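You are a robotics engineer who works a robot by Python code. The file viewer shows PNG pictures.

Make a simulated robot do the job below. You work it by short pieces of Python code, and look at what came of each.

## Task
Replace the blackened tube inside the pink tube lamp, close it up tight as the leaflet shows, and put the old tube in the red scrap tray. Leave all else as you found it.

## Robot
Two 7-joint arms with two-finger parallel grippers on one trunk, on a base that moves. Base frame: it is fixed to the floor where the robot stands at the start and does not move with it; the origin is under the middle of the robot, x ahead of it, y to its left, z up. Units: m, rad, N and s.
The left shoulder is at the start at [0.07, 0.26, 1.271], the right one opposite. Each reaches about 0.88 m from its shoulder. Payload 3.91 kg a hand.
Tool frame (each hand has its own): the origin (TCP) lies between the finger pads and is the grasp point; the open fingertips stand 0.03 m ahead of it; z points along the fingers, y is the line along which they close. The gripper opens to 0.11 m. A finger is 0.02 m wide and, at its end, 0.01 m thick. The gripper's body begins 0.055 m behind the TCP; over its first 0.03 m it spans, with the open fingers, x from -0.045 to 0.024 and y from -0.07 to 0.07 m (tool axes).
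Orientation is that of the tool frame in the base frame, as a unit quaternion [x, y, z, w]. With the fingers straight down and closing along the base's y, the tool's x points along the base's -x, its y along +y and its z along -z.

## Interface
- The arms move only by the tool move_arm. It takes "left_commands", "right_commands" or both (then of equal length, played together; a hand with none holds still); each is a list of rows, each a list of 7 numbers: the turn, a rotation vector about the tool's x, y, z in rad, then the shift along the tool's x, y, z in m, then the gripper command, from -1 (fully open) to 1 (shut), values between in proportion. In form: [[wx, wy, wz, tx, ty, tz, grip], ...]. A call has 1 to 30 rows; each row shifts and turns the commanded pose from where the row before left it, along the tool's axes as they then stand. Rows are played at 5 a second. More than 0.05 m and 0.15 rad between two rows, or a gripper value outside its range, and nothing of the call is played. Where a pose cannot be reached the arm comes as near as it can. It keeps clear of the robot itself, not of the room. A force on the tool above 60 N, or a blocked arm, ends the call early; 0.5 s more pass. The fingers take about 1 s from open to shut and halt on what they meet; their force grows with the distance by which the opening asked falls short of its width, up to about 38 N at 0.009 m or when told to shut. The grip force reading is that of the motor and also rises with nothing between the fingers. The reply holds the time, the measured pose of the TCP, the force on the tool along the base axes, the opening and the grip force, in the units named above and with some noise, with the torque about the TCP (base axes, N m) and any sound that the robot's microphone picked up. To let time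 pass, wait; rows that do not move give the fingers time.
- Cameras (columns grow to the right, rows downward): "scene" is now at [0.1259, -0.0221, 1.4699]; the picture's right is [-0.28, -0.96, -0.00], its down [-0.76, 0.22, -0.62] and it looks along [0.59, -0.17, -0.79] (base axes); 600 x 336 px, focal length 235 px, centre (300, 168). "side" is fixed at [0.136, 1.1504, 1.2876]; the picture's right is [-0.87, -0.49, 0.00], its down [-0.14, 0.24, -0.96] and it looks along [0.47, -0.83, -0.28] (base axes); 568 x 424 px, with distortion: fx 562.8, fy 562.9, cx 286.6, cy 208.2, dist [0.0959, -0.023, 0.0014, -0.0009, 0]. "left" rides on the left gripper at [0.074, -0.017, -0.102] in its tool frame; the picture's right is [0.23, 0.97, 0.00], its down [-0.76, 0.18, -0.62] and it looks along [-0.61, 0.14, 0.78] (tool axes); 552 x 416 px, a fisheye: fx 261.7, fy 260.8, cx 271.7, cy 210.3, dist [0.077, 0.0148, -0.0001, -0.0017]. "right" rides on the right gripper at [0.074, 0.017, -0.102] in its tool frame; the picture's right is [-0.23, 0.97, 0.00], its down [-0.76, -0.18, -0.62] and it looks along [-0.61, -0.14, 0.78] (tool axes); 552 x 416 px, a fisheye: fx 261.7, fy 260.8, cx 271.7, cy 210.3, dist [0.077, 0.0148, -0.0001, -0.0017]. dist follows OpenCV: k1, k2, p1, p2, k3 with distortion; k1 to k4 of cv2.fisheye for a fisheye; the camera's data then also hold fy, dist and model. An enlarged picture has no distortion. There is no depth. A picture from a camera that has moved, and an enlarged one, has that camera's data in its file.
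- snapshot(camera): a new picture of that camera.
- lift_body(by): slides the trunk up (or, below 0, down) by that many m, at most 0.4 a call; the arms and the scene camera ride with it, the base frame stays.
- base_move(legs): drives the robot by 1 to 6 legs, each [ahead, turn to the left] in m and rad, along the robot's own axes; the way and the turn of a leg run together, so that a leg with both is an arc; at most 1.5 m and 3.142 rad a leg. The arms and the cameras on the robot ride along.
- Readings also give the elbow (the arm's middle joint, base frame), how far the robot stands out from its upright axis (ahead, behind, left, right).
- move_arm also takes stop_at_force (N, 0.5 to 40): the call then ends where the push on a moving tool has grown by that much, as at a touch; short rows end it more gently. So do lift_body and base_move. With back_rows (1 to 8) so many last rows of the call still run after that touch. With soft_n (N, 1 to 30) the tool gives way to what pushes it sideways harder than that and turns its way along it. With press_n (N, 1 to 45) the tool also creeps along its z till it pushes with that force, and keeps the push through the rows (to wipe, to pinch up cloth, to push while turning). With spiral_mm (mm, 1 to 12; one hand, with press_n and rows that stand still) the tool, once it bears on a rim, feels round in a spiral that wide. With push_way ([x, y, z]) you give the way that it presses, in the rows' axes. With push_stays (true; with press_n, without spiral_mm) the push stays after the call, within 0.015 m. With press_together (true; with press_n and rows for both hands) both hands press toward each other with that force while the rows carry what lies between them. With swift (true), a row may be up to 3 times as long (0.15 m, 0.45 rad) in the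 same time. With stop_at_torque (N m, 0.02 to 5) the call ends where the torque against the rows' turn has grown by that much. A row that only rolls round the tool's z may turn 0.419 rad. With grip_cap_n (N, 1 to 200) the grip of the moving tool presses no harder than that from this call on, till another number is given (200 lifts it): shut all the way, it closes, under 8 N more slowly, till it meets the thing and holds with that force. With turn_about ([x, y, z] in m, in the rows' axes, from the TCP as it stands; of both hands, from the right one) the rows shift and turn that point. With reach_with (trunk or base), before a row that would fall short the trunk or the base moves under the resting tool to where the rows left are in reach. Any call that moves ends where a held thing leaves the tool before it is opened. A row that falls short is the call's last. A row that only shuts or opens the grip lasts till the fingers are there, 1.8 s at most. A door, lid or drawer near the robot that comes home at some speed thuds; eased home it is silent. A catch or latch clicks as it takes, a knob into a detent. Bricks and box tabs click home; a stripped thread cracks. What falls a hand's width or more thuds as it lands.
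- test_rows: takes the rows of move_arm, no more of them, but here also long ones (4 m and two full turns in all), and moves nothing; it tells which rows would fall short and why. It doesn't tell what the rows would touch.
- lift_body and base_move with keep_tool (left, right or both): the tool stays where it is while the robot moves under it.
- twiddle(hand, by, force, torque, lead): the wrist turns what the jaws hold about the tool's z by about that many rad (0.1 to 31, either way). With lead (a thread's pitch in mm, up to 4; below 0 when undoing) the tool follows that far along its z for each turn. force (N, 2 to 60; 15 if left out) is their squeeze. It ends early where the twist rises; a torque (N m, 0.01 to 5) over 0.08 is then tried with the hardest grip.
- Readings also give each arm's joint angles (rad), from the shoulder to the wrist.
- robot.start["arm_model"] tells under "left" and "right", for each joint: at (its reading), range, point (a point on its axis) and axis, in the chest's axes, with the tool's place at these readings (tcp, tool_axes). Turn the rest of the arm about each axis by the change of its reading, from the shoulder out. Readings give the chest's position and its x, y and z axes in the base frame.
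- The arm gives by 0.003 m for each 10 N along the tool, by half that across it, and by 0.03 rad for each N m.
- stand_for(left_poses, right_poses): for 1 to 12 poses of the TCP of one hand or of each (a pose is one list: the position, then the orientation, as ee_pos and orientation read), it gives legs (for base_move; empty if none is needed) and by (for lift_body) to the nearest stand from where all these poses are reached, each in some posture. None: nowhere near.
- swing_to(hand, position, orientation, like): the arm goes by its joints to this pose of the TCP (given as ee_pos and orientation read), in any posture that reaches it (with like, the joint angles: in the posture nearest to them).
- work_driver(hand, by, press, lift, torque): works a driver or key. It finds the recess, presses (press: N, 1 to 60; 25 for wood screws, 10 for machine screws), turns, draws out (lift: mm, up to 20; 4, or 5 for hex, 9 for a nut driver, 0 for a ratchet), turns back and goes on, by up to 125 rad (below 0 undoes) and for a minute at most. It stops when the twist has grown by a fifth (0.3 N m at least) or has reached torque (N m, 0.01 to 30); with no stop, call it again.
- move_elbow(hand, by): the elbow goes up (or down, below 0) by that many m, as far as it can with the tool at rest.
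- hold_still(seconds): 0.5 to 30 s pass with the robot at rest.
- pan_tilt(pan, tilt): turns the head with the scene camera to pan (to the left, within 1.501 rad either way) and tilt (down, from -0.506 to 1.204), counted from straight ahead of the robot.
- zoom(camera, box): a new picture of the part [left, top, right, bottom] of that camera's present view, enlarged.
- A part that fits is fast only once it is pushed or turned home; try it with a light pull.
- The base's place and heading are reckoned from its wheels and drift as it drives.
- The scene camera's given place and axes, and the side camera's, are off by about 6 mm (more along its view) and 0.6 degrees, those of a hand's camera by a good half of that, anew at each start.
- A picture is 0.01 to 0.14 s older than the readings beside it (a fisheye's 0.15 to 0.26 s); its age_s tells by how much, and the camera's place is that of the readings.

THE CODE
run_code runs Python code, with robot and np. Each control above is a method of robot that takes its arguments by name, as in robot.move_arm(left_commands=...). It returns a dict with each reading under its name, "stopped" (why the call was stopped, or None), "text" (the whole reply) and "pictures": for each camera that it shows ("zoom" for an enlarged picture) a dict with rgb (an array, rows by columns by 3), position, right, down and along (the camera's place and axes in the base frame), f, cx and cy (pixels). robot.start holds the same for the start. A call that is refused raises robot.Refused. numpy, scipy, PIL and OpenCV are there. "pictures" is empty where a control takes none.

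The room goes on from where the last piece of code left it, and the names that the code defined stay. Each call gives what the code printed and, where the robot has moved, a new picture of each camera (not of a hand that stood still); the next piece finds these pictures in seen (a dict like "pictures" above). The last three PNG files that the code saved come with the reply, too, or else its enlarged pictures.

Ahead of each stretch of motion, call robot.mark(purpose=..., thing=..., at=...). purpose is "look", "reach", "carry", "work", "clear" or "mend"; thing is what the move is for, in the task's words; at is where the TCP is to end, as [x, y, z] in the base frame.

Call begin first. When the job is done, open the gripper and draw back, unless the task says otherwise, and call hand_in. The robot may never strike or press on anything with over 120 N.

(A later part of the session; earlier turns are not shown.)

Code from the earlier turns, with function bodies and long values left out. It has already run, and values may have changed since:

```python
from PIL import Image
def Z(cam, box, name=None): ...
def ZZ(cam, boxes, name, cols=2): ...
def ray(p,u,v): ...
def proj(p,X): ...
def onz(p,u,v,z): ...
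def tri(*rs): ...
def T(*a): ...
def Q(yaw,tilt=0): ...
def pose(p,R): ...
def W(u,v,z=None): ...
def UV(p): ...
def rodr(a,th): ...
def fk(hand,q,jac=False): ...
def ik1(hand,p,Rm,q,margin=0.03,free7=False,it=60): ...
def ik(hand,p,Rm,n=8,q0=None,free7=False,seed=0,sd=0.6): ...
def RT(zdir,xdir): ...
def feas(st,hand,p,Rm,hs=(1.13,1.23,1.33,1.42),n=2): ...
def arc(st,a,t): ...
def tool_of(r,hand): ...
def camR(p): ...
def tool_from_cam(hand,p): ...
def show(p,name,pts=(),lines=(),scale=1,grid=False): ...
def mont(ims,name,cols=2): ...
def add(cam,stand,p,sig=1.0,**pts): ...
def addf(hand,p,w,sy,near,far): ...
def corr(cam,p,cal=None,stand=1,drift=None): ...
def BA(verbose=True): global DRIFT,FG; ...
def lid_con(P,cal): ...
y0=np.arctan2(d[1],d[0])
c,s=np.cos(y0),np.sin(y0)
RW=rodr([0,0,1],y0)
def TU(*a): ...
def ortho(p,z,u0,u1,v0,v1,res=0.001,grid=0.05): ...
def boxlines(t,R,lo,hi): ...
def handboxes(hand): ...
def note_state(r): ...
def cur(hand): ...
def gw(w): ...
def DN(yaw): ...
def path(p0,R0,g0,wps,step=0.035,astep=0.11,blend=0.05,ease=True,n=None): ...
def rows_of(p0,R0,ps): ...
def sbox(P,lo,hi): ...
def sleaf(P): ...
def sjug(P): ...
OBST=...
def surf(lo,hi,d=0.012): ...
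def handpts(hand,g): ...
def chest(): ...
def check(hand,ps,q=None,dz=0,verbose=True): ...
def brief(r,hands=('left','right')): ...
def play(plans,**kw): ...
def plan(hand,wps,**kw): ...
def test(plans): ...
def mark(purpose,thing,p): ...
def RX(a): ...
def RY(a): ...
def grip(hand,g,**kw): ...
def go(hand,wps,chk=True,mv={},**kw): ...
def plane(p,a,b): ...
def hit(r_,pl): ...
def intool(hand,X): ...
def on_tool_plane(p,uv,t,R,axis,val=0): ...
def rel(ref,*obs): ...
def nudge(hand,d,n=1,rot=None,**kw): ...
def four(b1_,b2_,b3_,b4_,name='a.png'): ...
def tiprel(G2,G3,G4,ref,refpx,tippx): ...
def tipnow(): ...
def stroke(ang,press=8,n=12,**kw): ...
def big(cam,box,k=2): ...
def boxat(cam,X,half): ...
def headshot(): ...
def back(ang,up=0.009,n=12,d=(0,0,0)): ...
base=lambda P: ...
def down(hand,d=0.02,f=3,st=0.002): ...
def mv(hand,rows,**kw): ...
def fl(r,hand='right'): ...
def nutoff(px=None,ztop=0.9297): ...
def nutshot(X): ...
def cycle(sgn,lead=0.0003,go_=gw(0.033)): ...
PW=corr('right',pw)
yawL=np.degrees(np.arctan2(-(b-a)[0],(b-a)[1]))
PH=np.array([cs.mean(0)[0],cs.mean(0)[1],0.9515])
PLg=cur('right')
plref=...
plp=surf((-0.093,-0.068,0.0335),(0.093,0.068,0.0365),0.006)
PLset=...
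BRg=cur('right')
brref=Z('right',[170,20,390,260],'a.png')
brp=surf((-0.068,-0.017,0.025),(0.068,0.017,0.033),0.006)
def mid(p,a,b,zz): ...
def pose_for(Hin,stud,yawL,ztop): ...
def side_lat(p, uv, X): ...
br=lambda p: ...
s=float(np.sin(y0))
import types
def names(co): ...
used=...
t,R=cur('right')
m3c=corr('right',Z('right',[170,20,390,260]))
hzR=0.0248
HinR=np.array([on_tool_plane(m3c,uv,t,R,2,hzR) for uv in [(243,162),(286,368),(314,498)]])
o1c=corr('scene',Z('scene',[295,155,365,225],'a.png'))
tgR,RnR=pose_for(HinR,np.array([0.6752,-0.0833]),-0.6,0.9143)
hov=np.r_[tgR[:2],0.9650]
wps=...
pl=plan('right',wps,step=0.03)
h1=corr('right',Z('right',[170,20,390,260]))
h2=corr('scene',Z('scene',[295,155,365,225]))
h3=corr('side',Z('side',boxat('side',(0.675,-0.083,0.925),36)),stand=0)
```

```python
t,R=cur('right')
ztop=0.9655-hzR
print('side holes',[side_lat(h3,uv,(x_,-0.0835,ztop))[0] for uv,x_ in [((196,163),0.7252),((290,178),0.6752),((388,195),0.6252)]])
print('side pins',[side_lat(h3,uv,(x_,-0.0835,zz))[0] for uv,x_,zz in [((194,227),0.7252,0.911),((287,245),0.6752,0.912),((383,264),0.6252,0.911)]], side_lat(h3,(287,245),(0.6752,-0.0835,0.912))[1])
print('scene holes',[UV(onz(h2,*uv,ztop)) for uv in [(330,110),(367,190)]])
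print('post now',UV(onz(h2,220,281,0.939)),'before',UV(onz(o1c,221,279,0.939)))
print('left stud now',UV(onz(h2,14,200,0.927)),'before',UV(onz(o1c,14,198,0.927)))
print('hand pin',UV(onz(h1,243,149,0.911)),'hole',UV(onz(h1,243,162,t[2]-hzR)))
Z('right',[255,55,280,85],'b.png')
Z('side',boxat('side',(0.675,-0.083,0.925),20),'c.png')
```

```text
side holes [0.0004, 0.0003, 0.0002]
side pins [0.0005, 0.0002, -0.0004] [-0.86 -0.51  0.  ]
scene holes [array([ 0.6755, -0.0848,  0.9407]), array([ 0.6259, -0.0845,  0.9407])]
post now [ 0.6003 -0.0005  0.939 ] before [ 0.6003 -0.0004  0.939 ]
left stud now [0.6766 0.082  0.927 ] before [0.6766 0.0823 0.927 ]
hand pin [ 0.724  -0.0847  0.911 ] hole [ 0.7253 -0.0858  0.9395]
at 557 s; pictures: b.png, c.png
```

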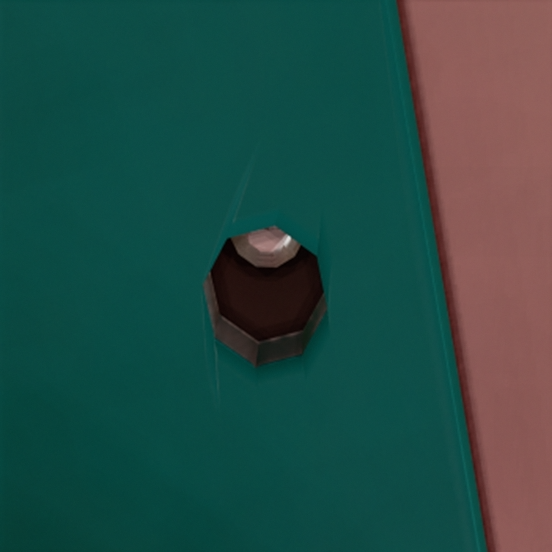

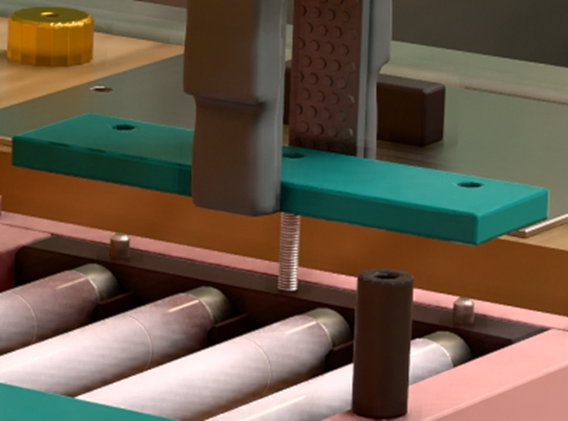

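```python
mark('carry','right teal bar',(0.6735,-0.0757,0.939))
t,R=cur('right'); d0=R.T@np.array([-0.0006,0.0012,-0.003])
rows=[[0,0,0,*d0,1]]+[[0,0,0,*(R.T@np.array([0,0,-0.002])),1]]*14
r=mv('right',rows,stop_at_force=3.5); fl(r); print(cur('right')[0], UV(np.array(r['right_ee_pos'])))
h1=corr('right',Z('right',[170,20,390,260])); h2=corr('scene',Z('scene',[295,155,365,225])); h3=corr('side',Z('side',boxat('side',(0.675,-0.083,0.915),24)),stand=0)
mont([Image.fromarray(x['rgb']) for x in (h1,h2,h3,brref)],'a.png')
```

```text
z 0.9579 F [ 0.1 -1.2 -0.2] T [-0.05  0.01  0.  ] w 0.0335 gf 28.5 stopped in row 4 (right hand): the force on the tool changed by as much as was asked; the commanded pose now lies on the row's line, as far along as the tool got 
[ 0.6739 -0.0752  0.9579] [ 0.6738 -0.0754  0.9591]
at 558 s; pictures: scene, right, side, a.png
```

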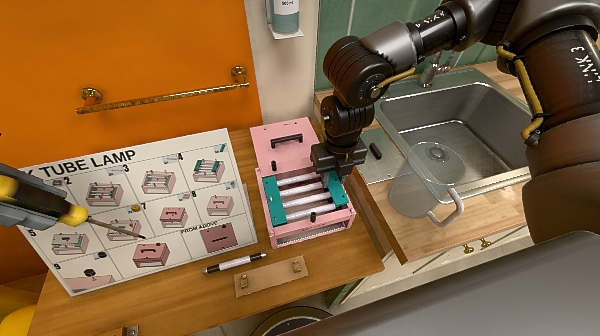

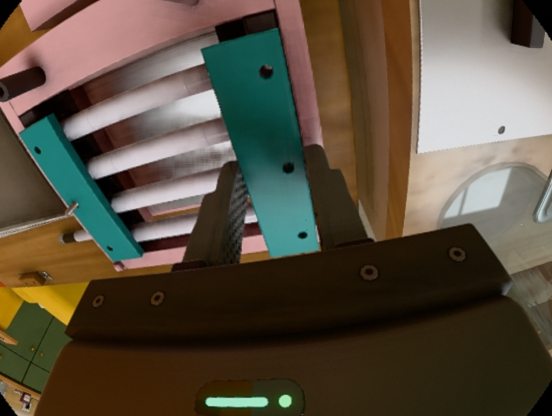

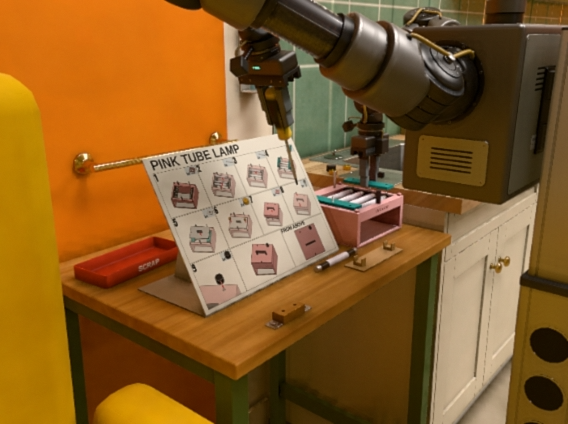

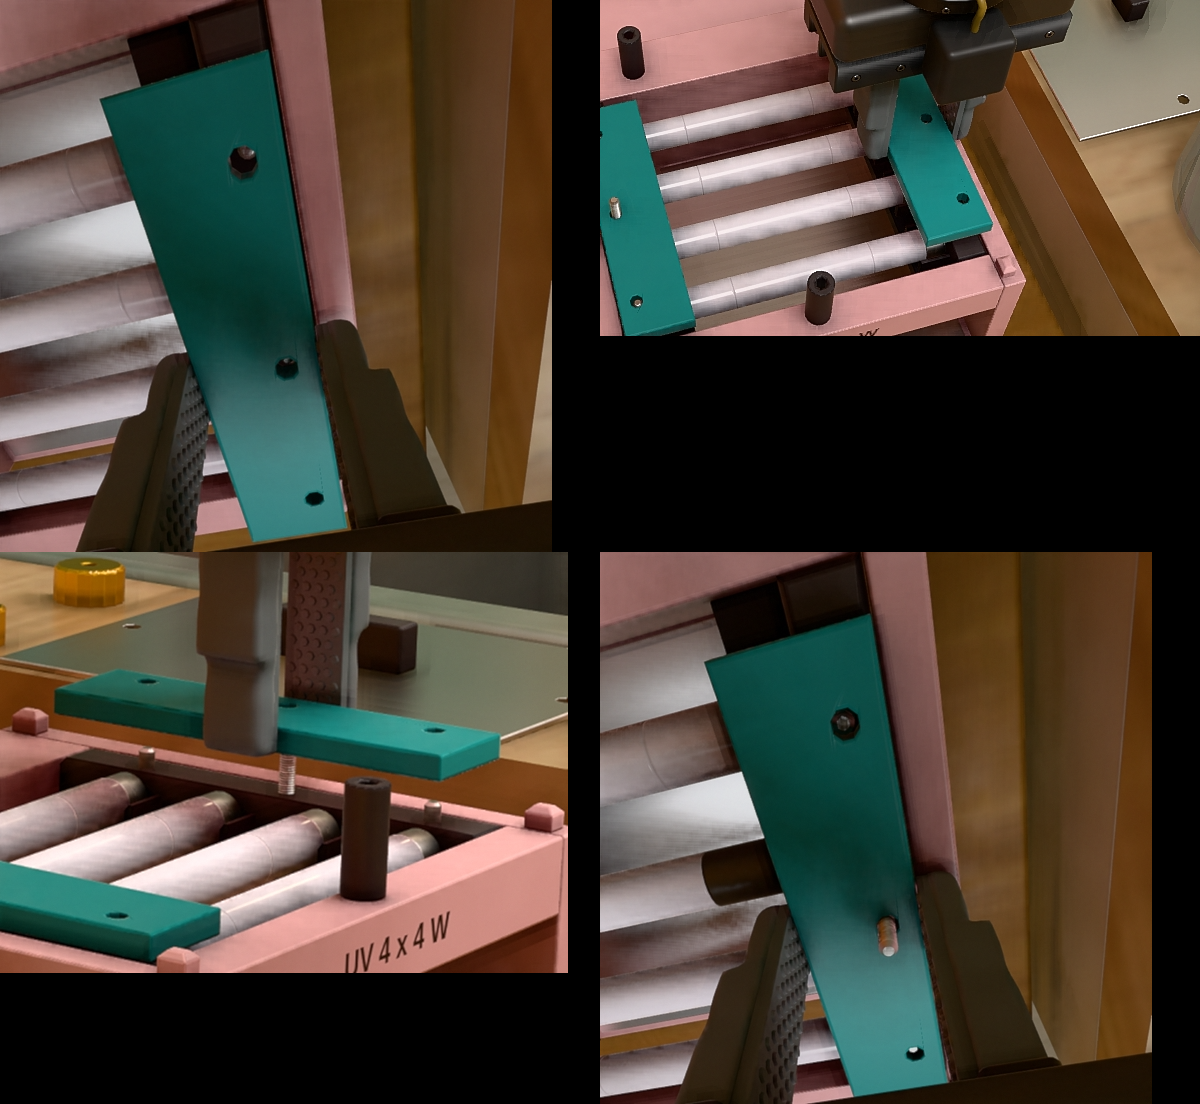

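```python
t,R=cur('right'); d0=R.T@np.array([0.0,-0.0005,-0.001])
rows=[[0,0,0,*d0,1]]+[[0,0,0,*(R.T@np.array([0,0,-0.002])),1]]*11
r=mv('right',rows,stop_at_force=4.5); fl(r); print(cur('right')[0], UV(np.array(r['right_ee_pos'])))
h1=corr('right',Z('right',[170,20,390,260])); h2=corr('scene',Z('scene',[295,155,365,225])); h3=corr('side',Z('side',boxat('side',(0.675,-0.083,0.915),24)),stand=0)
mont([Image.fromarray(x['rgb']) for x in (h1,h2,h3,brref)],'a.png')
```

```text
z 0.9583 F [-0.1 -0.   0.5] T [-0.04 -0.01  0.  ] w 0.0335 gf 28.3 stopped in row 2 (right hand): the force on the tool changed by as much as was asked; the commanded pose now lies on the row's line, as far along as the tool got 
[ 0.6751 -0.0755  0.9583] [ 0.674  -0.0751  0.9596]
at 559 s; pictures: scene, side, a.png
```

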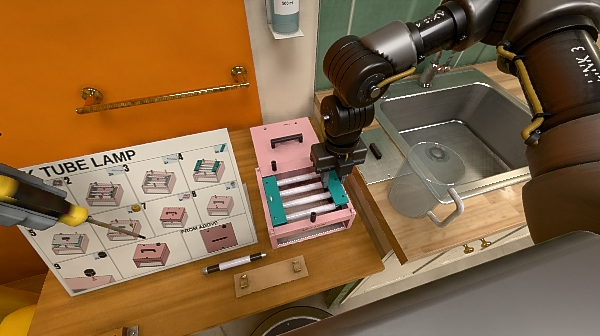

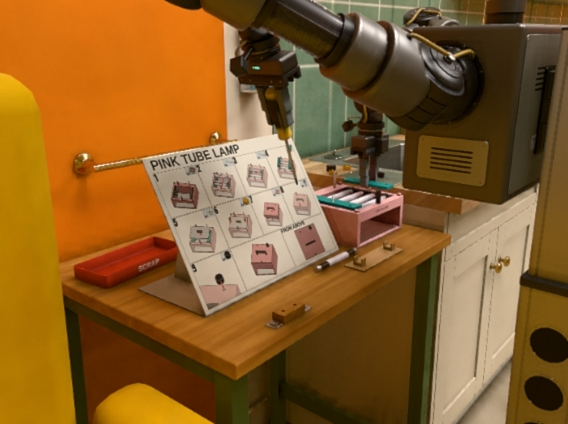

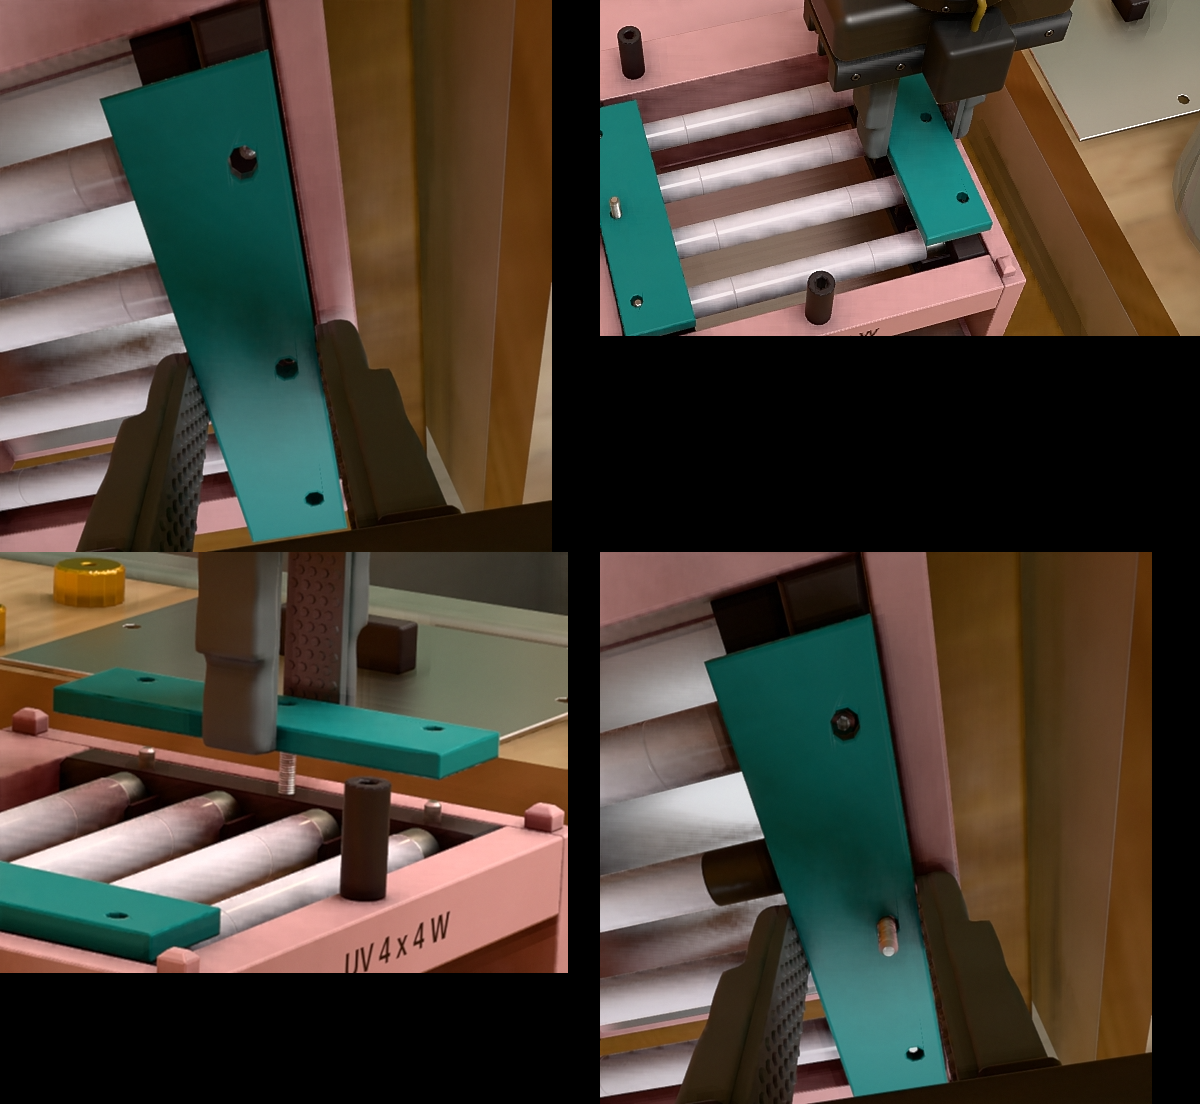

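```python
za=corr('right',Z('right',[250,50,285,85])); zb=corr('right',Z('right',[272,152,304,184])); zc=corr('scene',Z('scene',[320,168,345,200])); zd=corr('side',Z('side',boxat('side',(0.675,-0.083,0.925),9)),stand=0)
def br_(p,gm=0.55): return Image.fromarray((255*(p['rgb']/255.)**gm).astype(np.uint8))
mont([br_(x) for x in (za,zb,zc,zd)],'a.png')
```

```text
at 559 s; pictures: a.png
```

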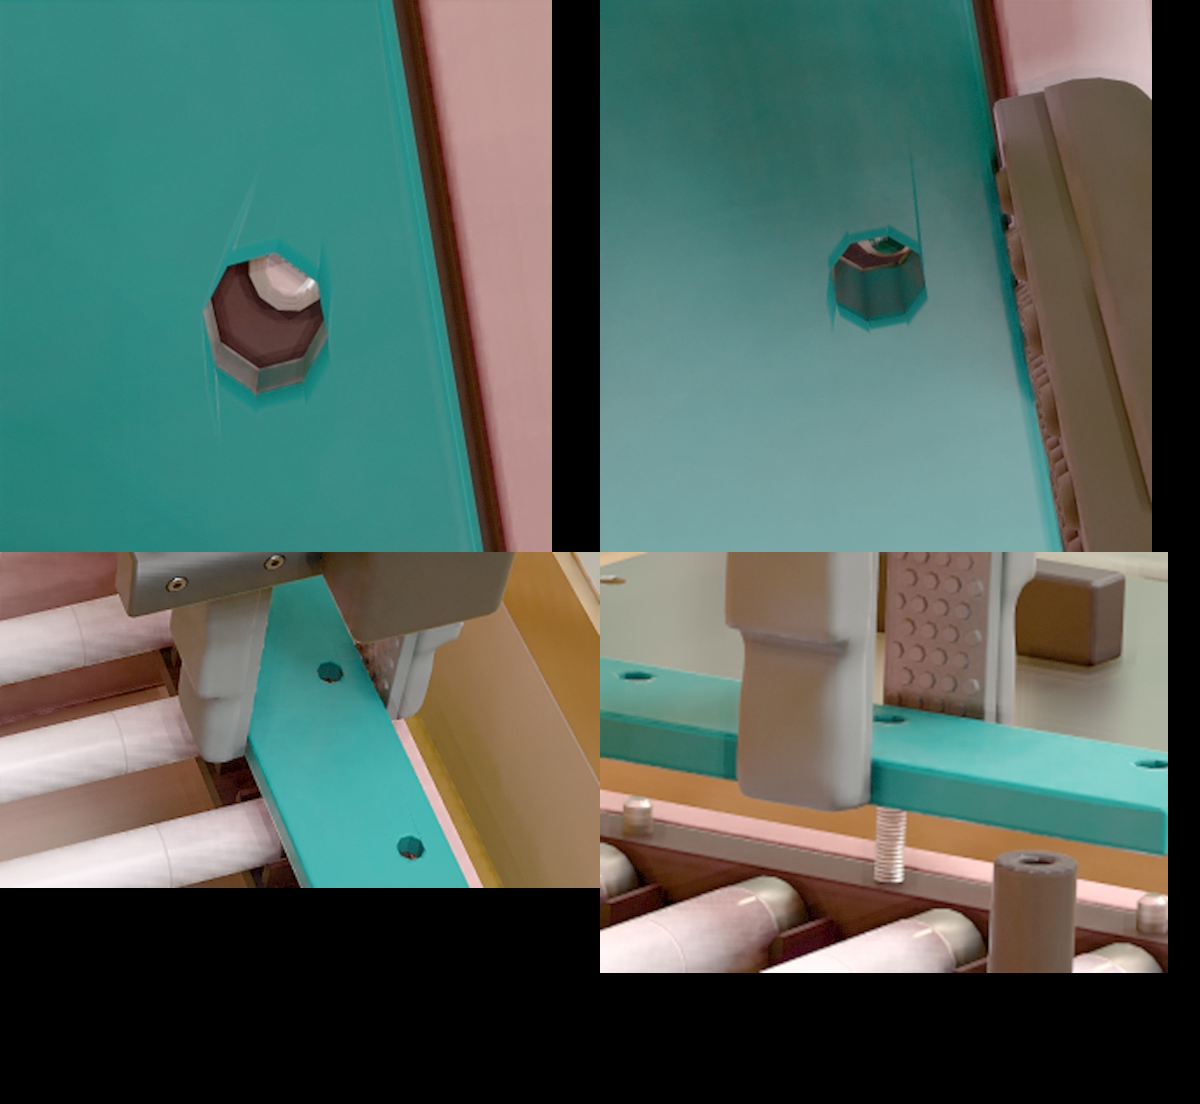

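```python
t,R=cur('right')
zt_=0.927+0.0077-0.0005
print('pin',UV(onz(za,285,277,0.9125)),'hole',UV(onz(za,267,317,zt_)))
print('pin',UV(onz(za,285,277,0.911)))
print('side',side_lat(zd,(290,310),(0.675,-0.0835,0.912)),side_lat(zd,(287,167),(0.675,-0.0835,zt_)),side_lat(zd,(37,255),(0.725,-0.0835,0.912)),side_lat(zd,(35,123),(0.725,-0.0835,zt_)),side_lat(zd,(552,355),(0.625,-0.0835,0.912)),side_lat(zd,(553,211),(0.625,-0.0835,zt_)))
print('scene holes',[UV(onz(zc,*uv,zt_)) for uv in [(330,120),(411,295)]])
print('stud edge',UV(onz(zb,287,232,0.927)),'hole',UV(onz(zb,277,279,zt_)))
```

```text
pin [ 0.7255 -0.0842  0.9125] hole [ 0.7268 -0.0839  0.9342]
pin [ 0.7253 -0.0842  0.911 ]
side (-0.0001, array([-0.86, -0.51,  0.  ])) (-0.0016, array([-0.86, -0.51,  0.  ])) (-0.0002, array([-0.84, -0.54,  0.  ])) (-0.0013, array([-0.84, -0.54,  0.  ])) (-0.0003, array([-0.87, -0.49,  0.  ])) (-0.0014, array([-0.87, -0.49,  0.  ]))
scene holes [array([ 0.6756, -0.0832,  0.9342]), array([ 0.6257, -0.0831,  0.9342])]
stud edge [ 0.6759 -0.0842  0.927 ] hole [ 0.6765 -0.0833  0.9342]
at 559 s; pictures: none, as the robot has not moved
```

```python
t,R=cur('right'); d0=R.T@np.array([-0.0012,-0.0005,0.0])
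rows=[[0,0,0,*d0,1],[0,0,0,0,0,0,1]]+[[0,0,0,*(R.T@np.array([0,0,-0.002])),1]]*11
r=mv('right',rows,stop_at_force=4.5); fl(r); print(cur('right')[0], UV(np.array(r['right_ee_pos'])))
h1=corr('right',Z('right',[170,20,390,260])); h2=corr('scene',Z('scene',[295,155,365,225])); h3=corr('side',Z('side',boxat('side',(0.675,-0.083,0.915),24)),stand=0)
mont([Image.fromarray(x['rgb']) for x in (h1,h2,h3,brref)],'a.png')
```

```text
z 0.9389 F [-2.2 -0.7  0.6] T [-0.02 -0.06 -0.01] w 0.0335 gf 28.2 stopped in row 13 (right hand): the force on the tool changed by as much as was asked; the commanded pose now lies on the row's line, as far along as the tool got 
[ 0.6749 -0.0762  0.9389] [ 0.6746 -0.0747  0.9397]
at 563 s; pictures: scene, right, side, a.png
```

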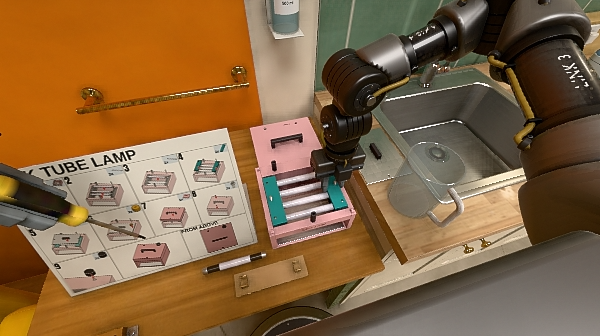

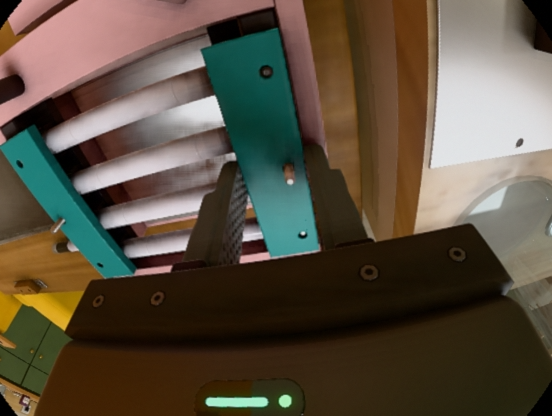

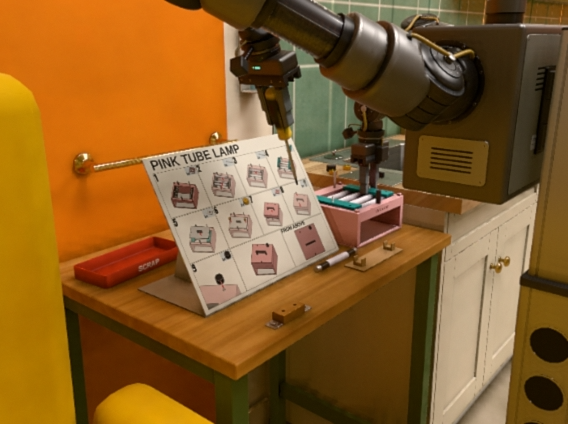

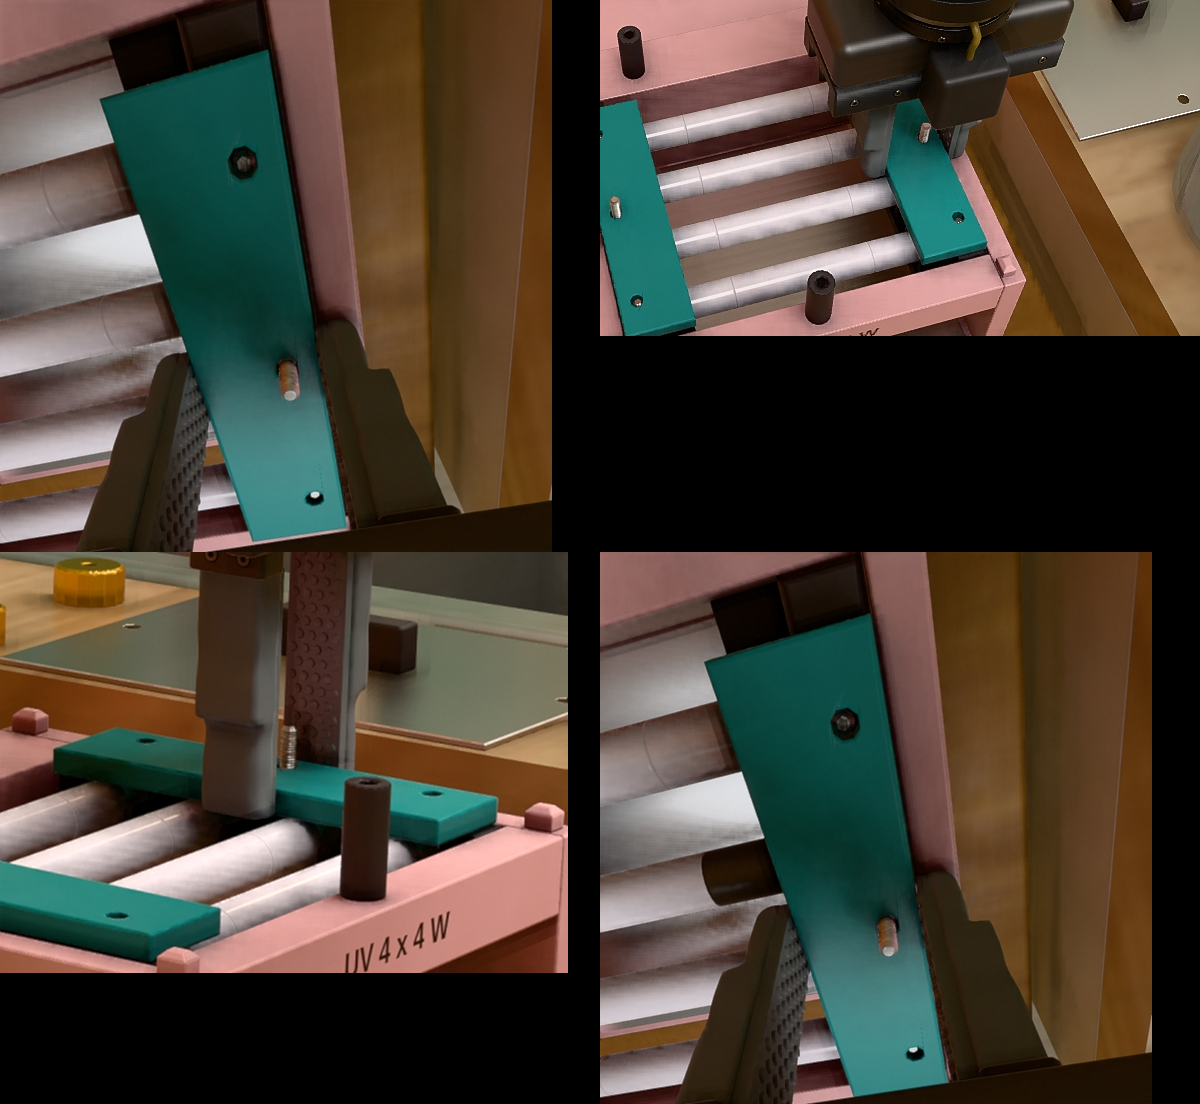

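```python
print(PLg,PLset,type(plref),PH,PW,yawL)
pa=corr('scene',Z('scene',[335,125,415,195])); pb=corr('right',Z('right',[400,0,552,190])); pc=corr('side',Z('side',boxat('side',(0.748,-0.235,0.92),30)),stand=0)
mont([Image.fromarray(x['rgb']) for x in (pa,pb,pc)],'a.png')
ims_=[Image.fromarray(x['rgb']) for x in (plref.values() if isinstance(plref,dict) else plref) if isinstance(x,dict)]
mont(ims_,'b.png')
```

```text
(array([ 0.6781, -0.0004,  0.9509]), array([[-0.0068, -1.    , -0.0001],
       [-1.    ,  0.0068, -0.0023],
       [ 0.0023,  0.0001, -1.    ]])) (array([ 0.748 , -0.235 ,  0.9435]), array([[ 1.    , -0.0046, -0.0019],
       [-0.0046, -1.    ,  0.0015],
       [-0.0019, -0.0015, -1.    ]])) <class 'dict'> [ 0.6783 -0.0002  0.9515] {'position': array([ 0.6383, -0.1859,  1.0829]), 'right': array([-0.9183,  0.3958, -0.0089]), 'down': array([0.3053, 0.7222, 0.6206]), 'along': array([ 0.2521,  0.5672, -0.7841]), 'f': 215.4, 'cx': 259.6, 'cy': 385.1, 'age_s': 0.167, 'rgb': array([[[156, 126,  89],
        [158, 128,  90],
        [158, 128,  90],
        ...,
        [126, 115,  94],
        [128, 117,  96],
        [128, 117,  95]],

       [[154, 124,  86],
        [155, 126,  88],
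        [157, 128,  90],
        ...,
        [128, 117,  96],
        [129, 117,  96],
        [129, 118,  96]],

       [[155, 125,  87],
        [156, 126,  89],
        [161, 131,  94],
        ...,
        [129, 117,  96],
        [130, 118,  97],
        [129, 118,  97]],

       ...,

       [[173,  89,   8],
        [173,  87,   5],
        [173,  86,   4],
        ...,
        [ 43,  31,  12],
        [ 44,  32,  12],
        [ 43,  31,  12]],

       [[164,  83,   7],
        [170,  87,   9],
        [174,  89,   8],
        ...,
        [ 46,  32,  14],
        [ 45,  31,  13],
        [ 43,  31,  12]],

       [[135,  58,   0],
        [149,  69,   0],
        [161,  79,   1],
        ...,
        [ 45,  30,  13],
        [ 44,  29,  12],
        [ 45,  31,  13]]], shape=(552, 552, 3), dtype=uint8)} -0.4903422506716891
at 563 s; pictures: a.png, b.png
```

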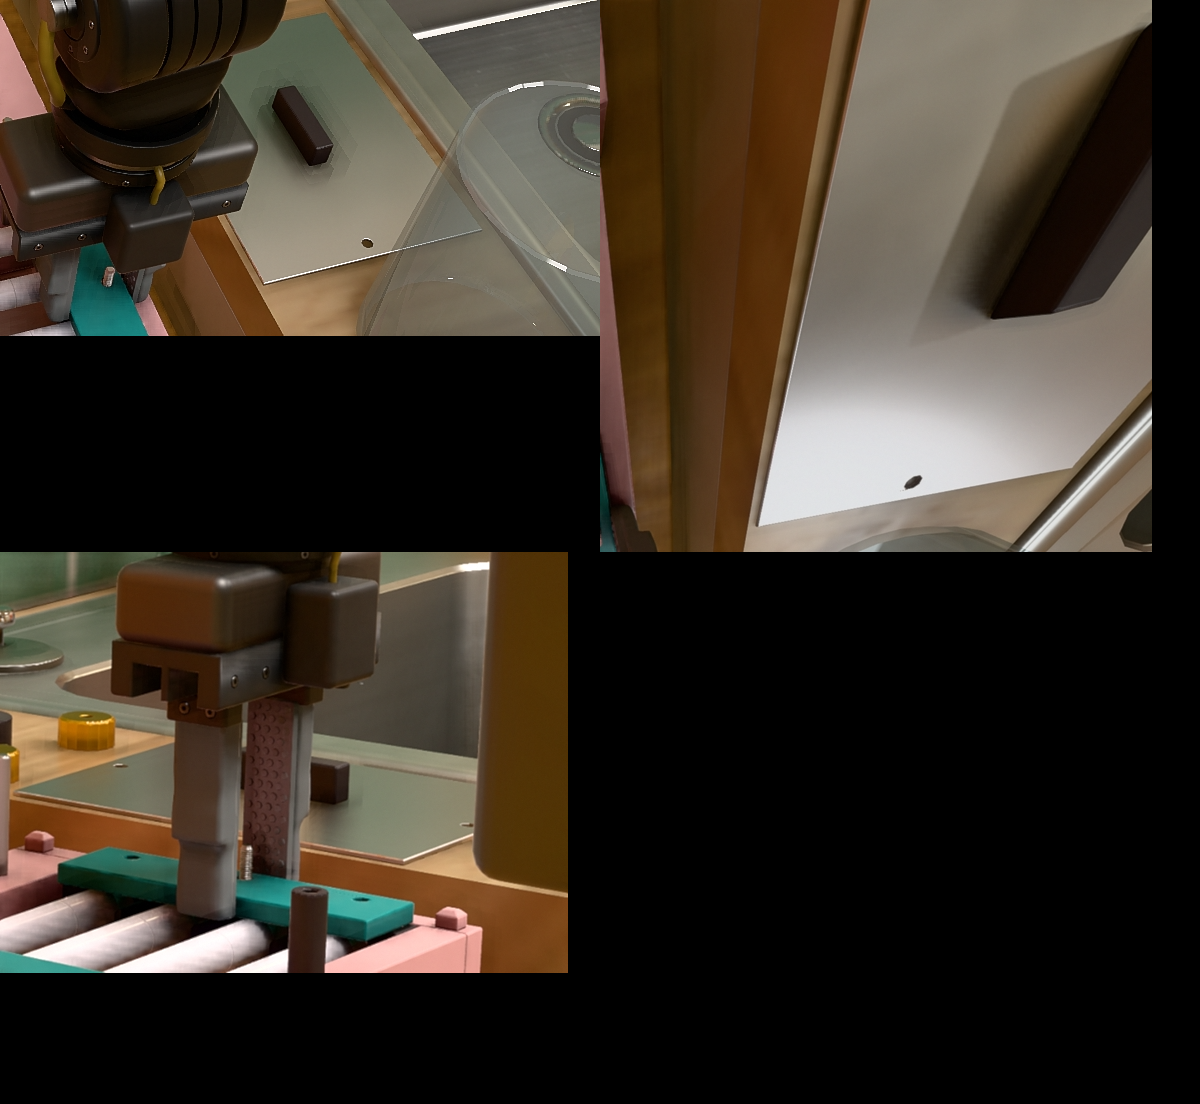

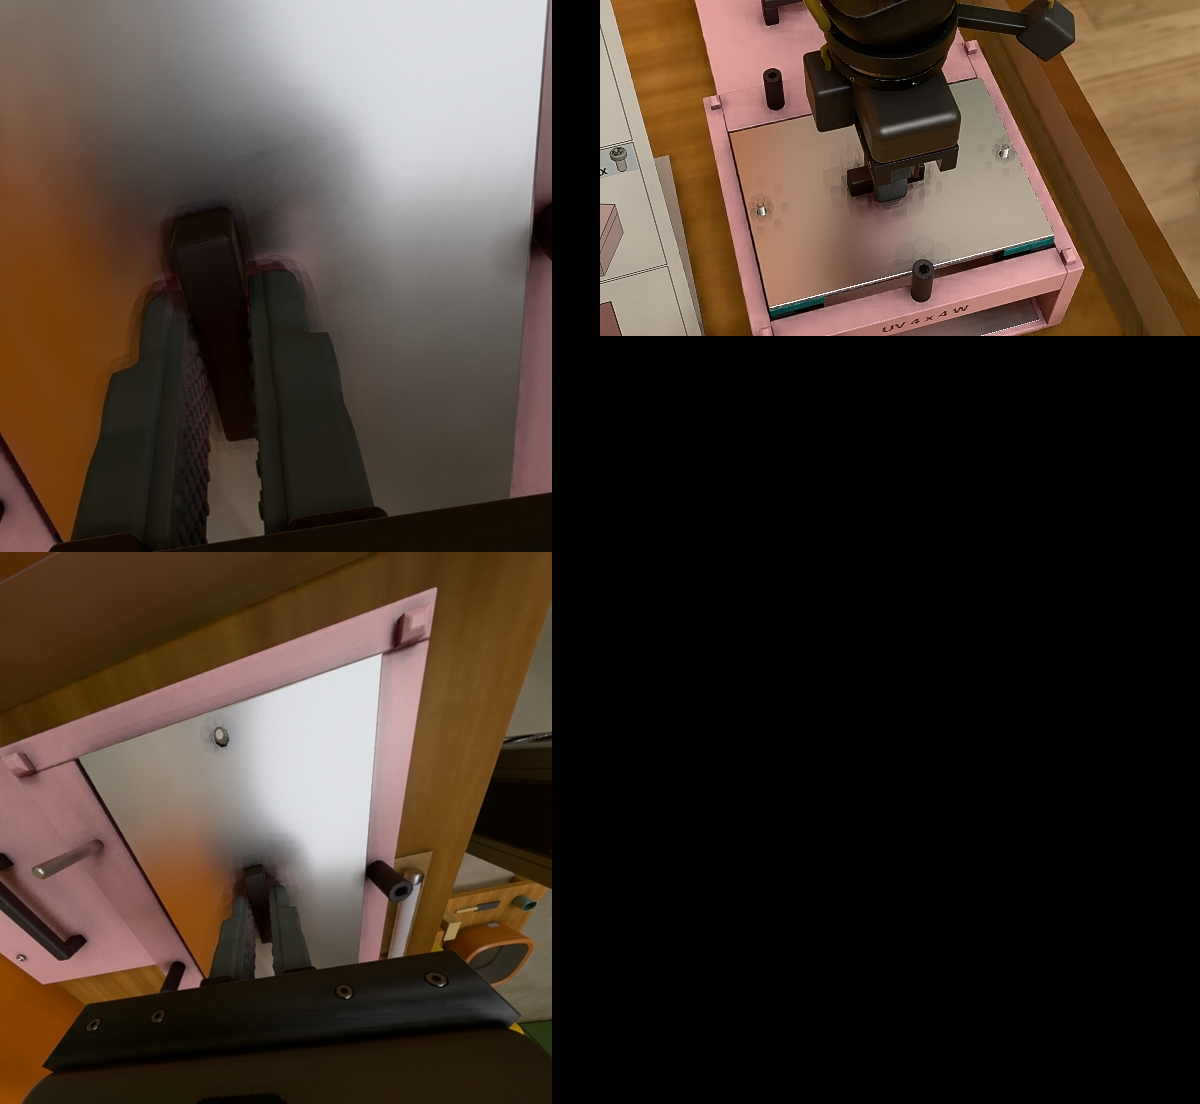

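```python
print('near hole',UV(onz(pa,367,243,0.909)),UV(onz(pb,313,482,0.909)),'corners',UV(onz(pa,263,283,0.909)),UV(onz(pa,480,231,0.909)),'handle top',UV(onz(pa,286,88,0.9255)),UV(onz(pa,323,147,0.9255)))
mark('clear','right teal bar',(0.675,-0.076,0.98))
r=mv('right',[[0,0,0,0,0,0,gw(0.044)]],grip_cap_n=200); fl(r)
t,R=cur('right')
PLgo=np.array([0.748,-0.235,0.9445])
wps=[((t[0],t[1],0.995),None,None,0.025),((0.742,-0.16,1.005),DN(180),gw(0.034),0.05),((0.748,-0.235,0.99),None,gw(0.032),0.025),(PLgo,None)]
pl=plan('right',wps,step=0.033); check('right',pl[2])
mark('reach','reflector plate',PLgo)
r=play({'right':pl}); print(cur('right'))
ga=corr('right',Z('right',[200,100,360,260])); gb=corr('right',robot.snapshot(camera='right')['pictures']['right'])
mont([Image.fromarray(x['rgb']) for x in (ga,plref['a'])],'a.png')
```

```text
near hole [ 0.663  -0.2342  0.909 ] [ 0.6636 -0.2339  0.909 ] corners [ 0.6548 -0.1668  0.909 ] [ 0.6529 -0.2991  0.909 ] handle top [ 0.7693 -0.234   0.9255] [ 0.7213 -0.2331  0.9255]
z 0.9387 F [-0.2 -0.2  0.5] T [ 0.02  0.02 -0.02] w 0.0443 gf 0.0 None 
right 11 rows; ik fails [] q end [ 1.89  0.8  -2.14  1.89 -1.19  0.1  -0.52] elbow [ 0.599 -0.397  1.295] near {('lamp', 'finger'): (0.012, 0), ('plate', 'finger'): (-0.003, 10), ('counter', 'finger'): (0.006, 10)}
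t 566.2 stopped None chest z 1.223
  right [ 0.7463 -0.2309  0.9454] F [-0.5 -0.9  0.5] T [-0.02 -0.02  0.03] w 0.0326 gf 0.0 q [1.88, 0.799, -2.112, 1.899, -1.21, 0.103, -0.513]
  > right joints allow a turn about the tool's z of: [3.491, -2.443]
(array([ 0.7461, -0.2317,  0.9449]), array([[ 1.    ,  0.002 , -0.0028],
       [ 0.002 , -1.    , -0.0021],
       [-0.0028,  0.0021, -1.    ]]))
at 566 s; pictures: scene, right, side, a.png
```

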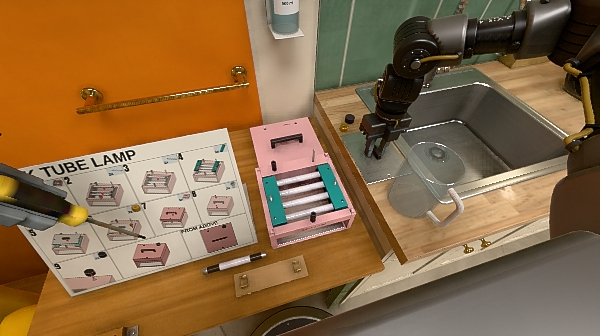

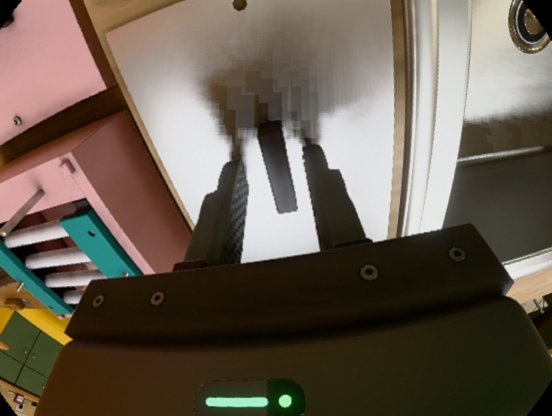

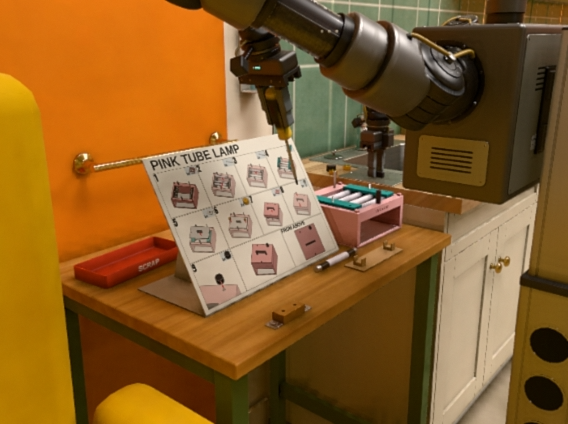

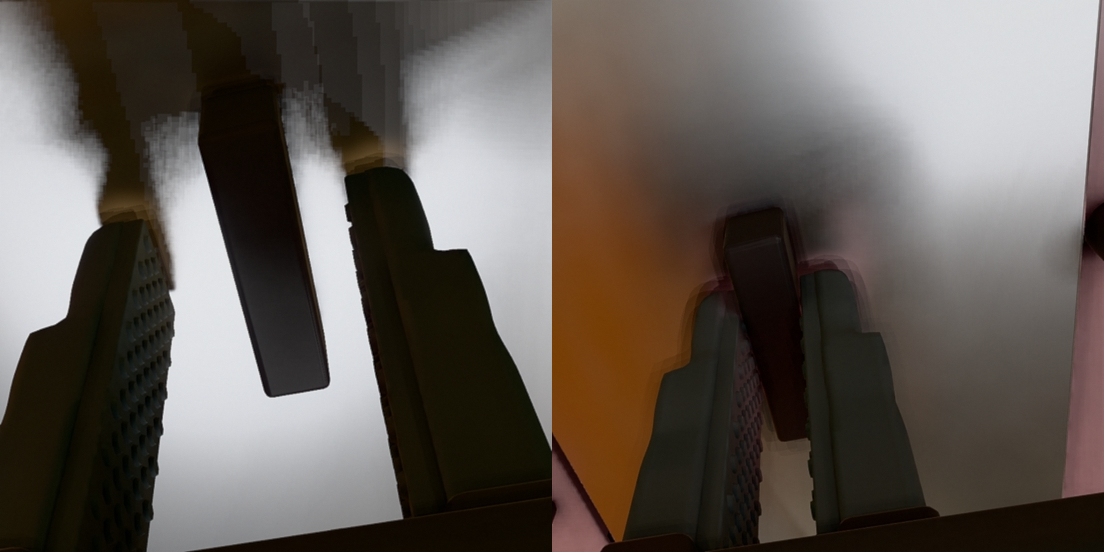

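```python
t,R=cur('right')
hp_=np.array([on_tool_plane(ga,uv,t,R,2,t[2]-0.9255) for uv in [(268,397),(329,387),(199,145),(280,130)]]); print(hp_,hp_.mean(0))
dxy=hp_.mean(0)
r=mv('right',[[0,0,0,float(np.clip(dxy[0],-0.003,0.003)),float(dxy[1]),0.0005,gw(0.022)],[0,0,0,0,0,0,1]]); fl(r); print(cur('right'))
ga=corr('right',Z('right',[170,40,390,260])); gb=corr('right',Z('right',[140,0,340,100]))
mont([Image.fromarray(x['rgb']) for x in (ga,plref['a'],gb)],'a.png')
print({k_:(v_['f'],v_['cx'],v_['cy']) for k_,v_ in plref.items()},ga['f'],ga['cx'],ga['cy'])
```

```text
[[-0.024  -0.0029  0.0194]
 [-0.0242  0.008   0.0194]
 [ 0.0236 -0.0029  0.0194]
 [ 0.0232  0.0089  0.0194]] [-0.0003  0.0028  0.0194]
z 0.9436 F [-0.2  0.4  0.7] T [-0.01 -0.05 -0.02] w 0.0111 gf 38.0 None 
(array([ 0.7477, -0.2354,  0.9436]), array([[ 1.    ,  0.0007, -0.0008],
       [ 0.0007, -1.    , -0.0024],
       [-0.0008,  0.0024, -1.    ]]))
{'a': (631.7, 221.2, 422.4), 'b': (877.0, 272.0, 104.5), 'c': (215.4, 259.6, 385.1)} 555.9 252.7 435.4
at 567 s; pictures: scene, right, side, a.png
```

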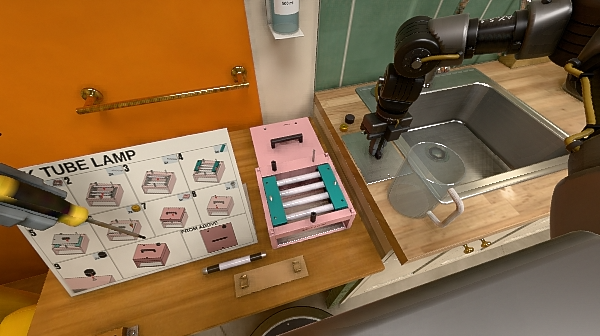

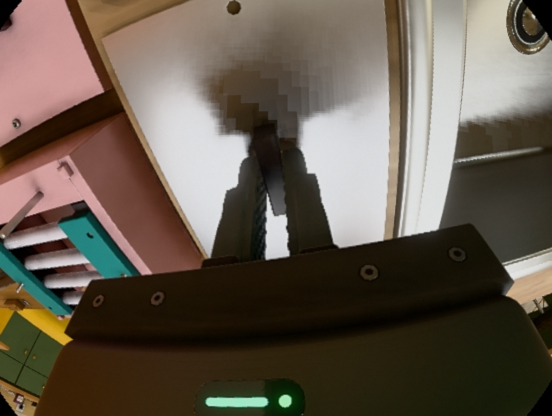

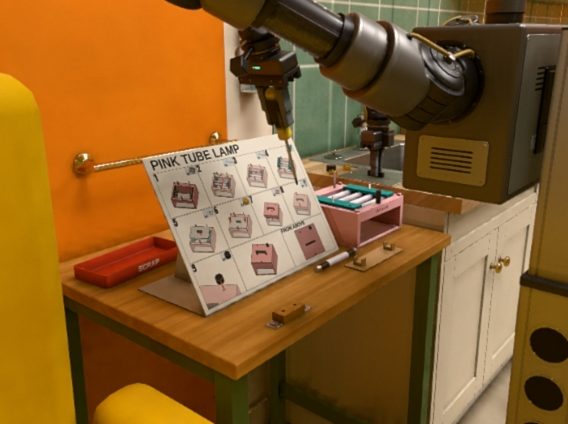

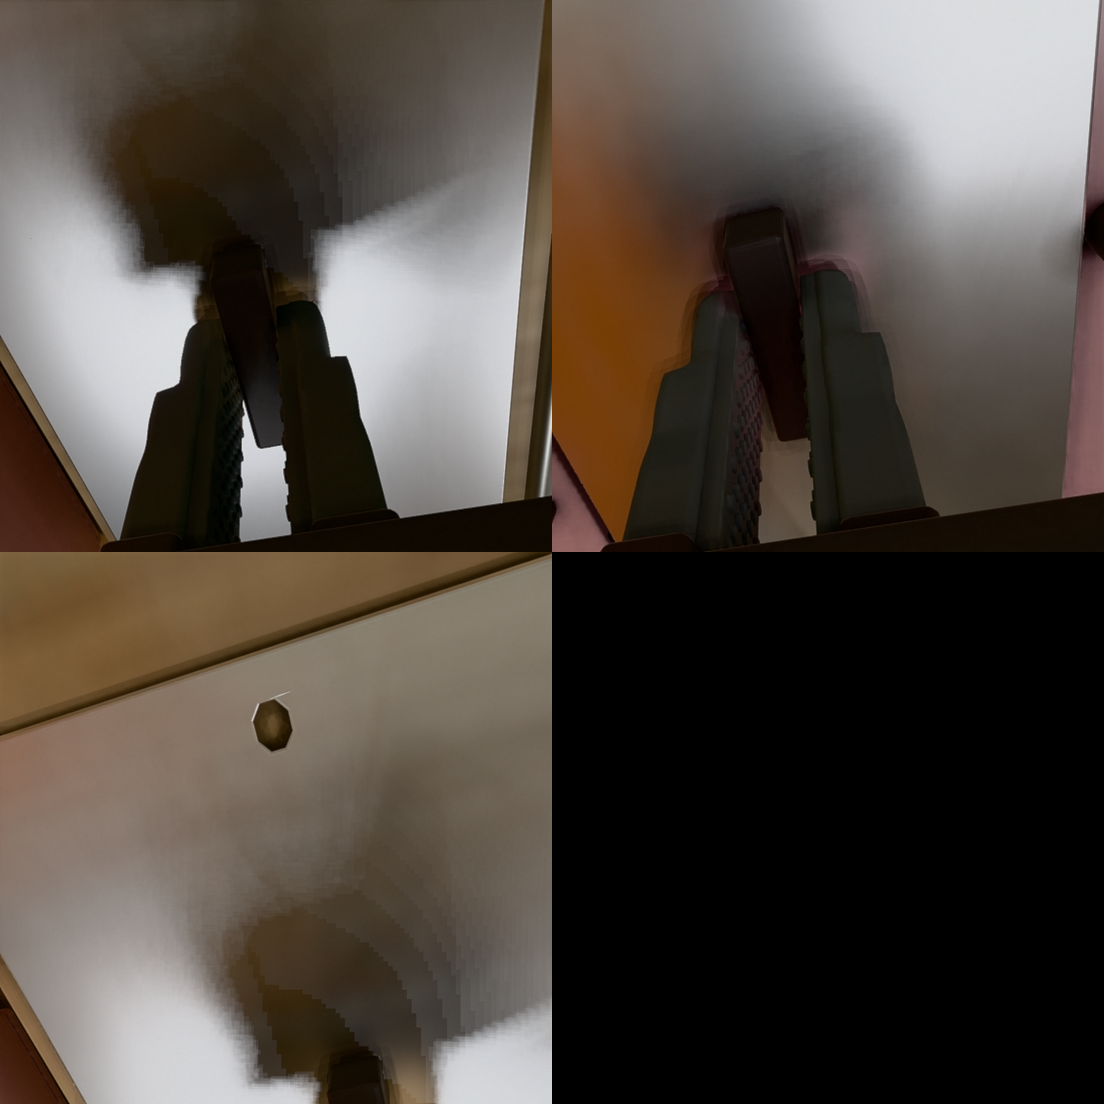

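```python
t,R=cur('right')
hfar=on_tool_plane(gb,(272,173),t,R,2,t[2]-0.909); print('far hole in tool',hfar)
print('ref',on_tool_plane(corr('right',plref['c']),(221,184),PLg[0],PLg[1],2,PLg[0][2]-0.9165),on_tool_plane(plref['c'],(221,184),PLg[0],PLg[1],2,PLg[0][2]-0.9165))
st=corr('scene',Z('scene',[255,150,365,230],'b.png'))
nh=corr('scene',Z('scene',[355,140,415,195],'c.png'))
OBST.pop('plate',None)
Rp=DN(89.5); tgP=np.r_[np.array([0.6752,-0.0836])-(Rp@hfar)[:2],0.9509]; print(tgP)
hovP=np.r_[tgP[:2],0.9665]
wps=[((0.750,-0.233,0.985),None,None,0.02),((0.755,-0.13,1.012),DN(172),None,0.04),((0.715,-0.05,1.015),DN(125),None,0.03),((hovP[0]+0.002,hovP[1]-0.002,1.005),Rp,None,0.015),(hovP,Rp)]
pl=plan('right',wps,step=0.03,astep=0.12); check('right',pl[2])
for on,of in OBST.items():
    dm=[of(np.array(plp)@R_.T+p_).min() for p_,R_,g_ in pl[2]]
    if min(dm[2:])<0.03: print(on,np.round(dm,3))
```

```text
far hole in tool [0.0822 0.0002 0.0346]
ref [ 0.0829 -0.0001  0.0344] [0.0885 0.002  0.0344]
[ 0.6761 -0.0014  0.9509]
right 20 rows; ik fails [] q end [ 1.79  0.3  -1.84  2.13 -1.28  0.07  1.82] elbow [ 0.688 -0.228  1.297] near {('counter', 'finger'): (0.015, 0), ('lamp', 'finger'): (0.029, 19)}
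jug [0.014 0.015 0.016 0.014 0.018 0.033 0.053 0.072 0.087 0.096 0.099 0.097
 0.088 0.08  0.076 0.077 0.083 0.095 0.097 0.097]
lamp [0.064 0.068 0.06  0.055 0.061 0.066 0.068 0.07  0.07  0.07  0.071 0.07
 0.07  0.069 0.067 0.065 0.063 0.054 0.033 0.023]
posts [0.108 0.105 0.085 0.058 0.034 0.021 0.022 0.024 0.024 0.024 0.025 0.024
 0.024 0.023 0.021 0.019 0.018 0.02  0.003 0.002]
at 567 s; pictures: b.png, c.png
```

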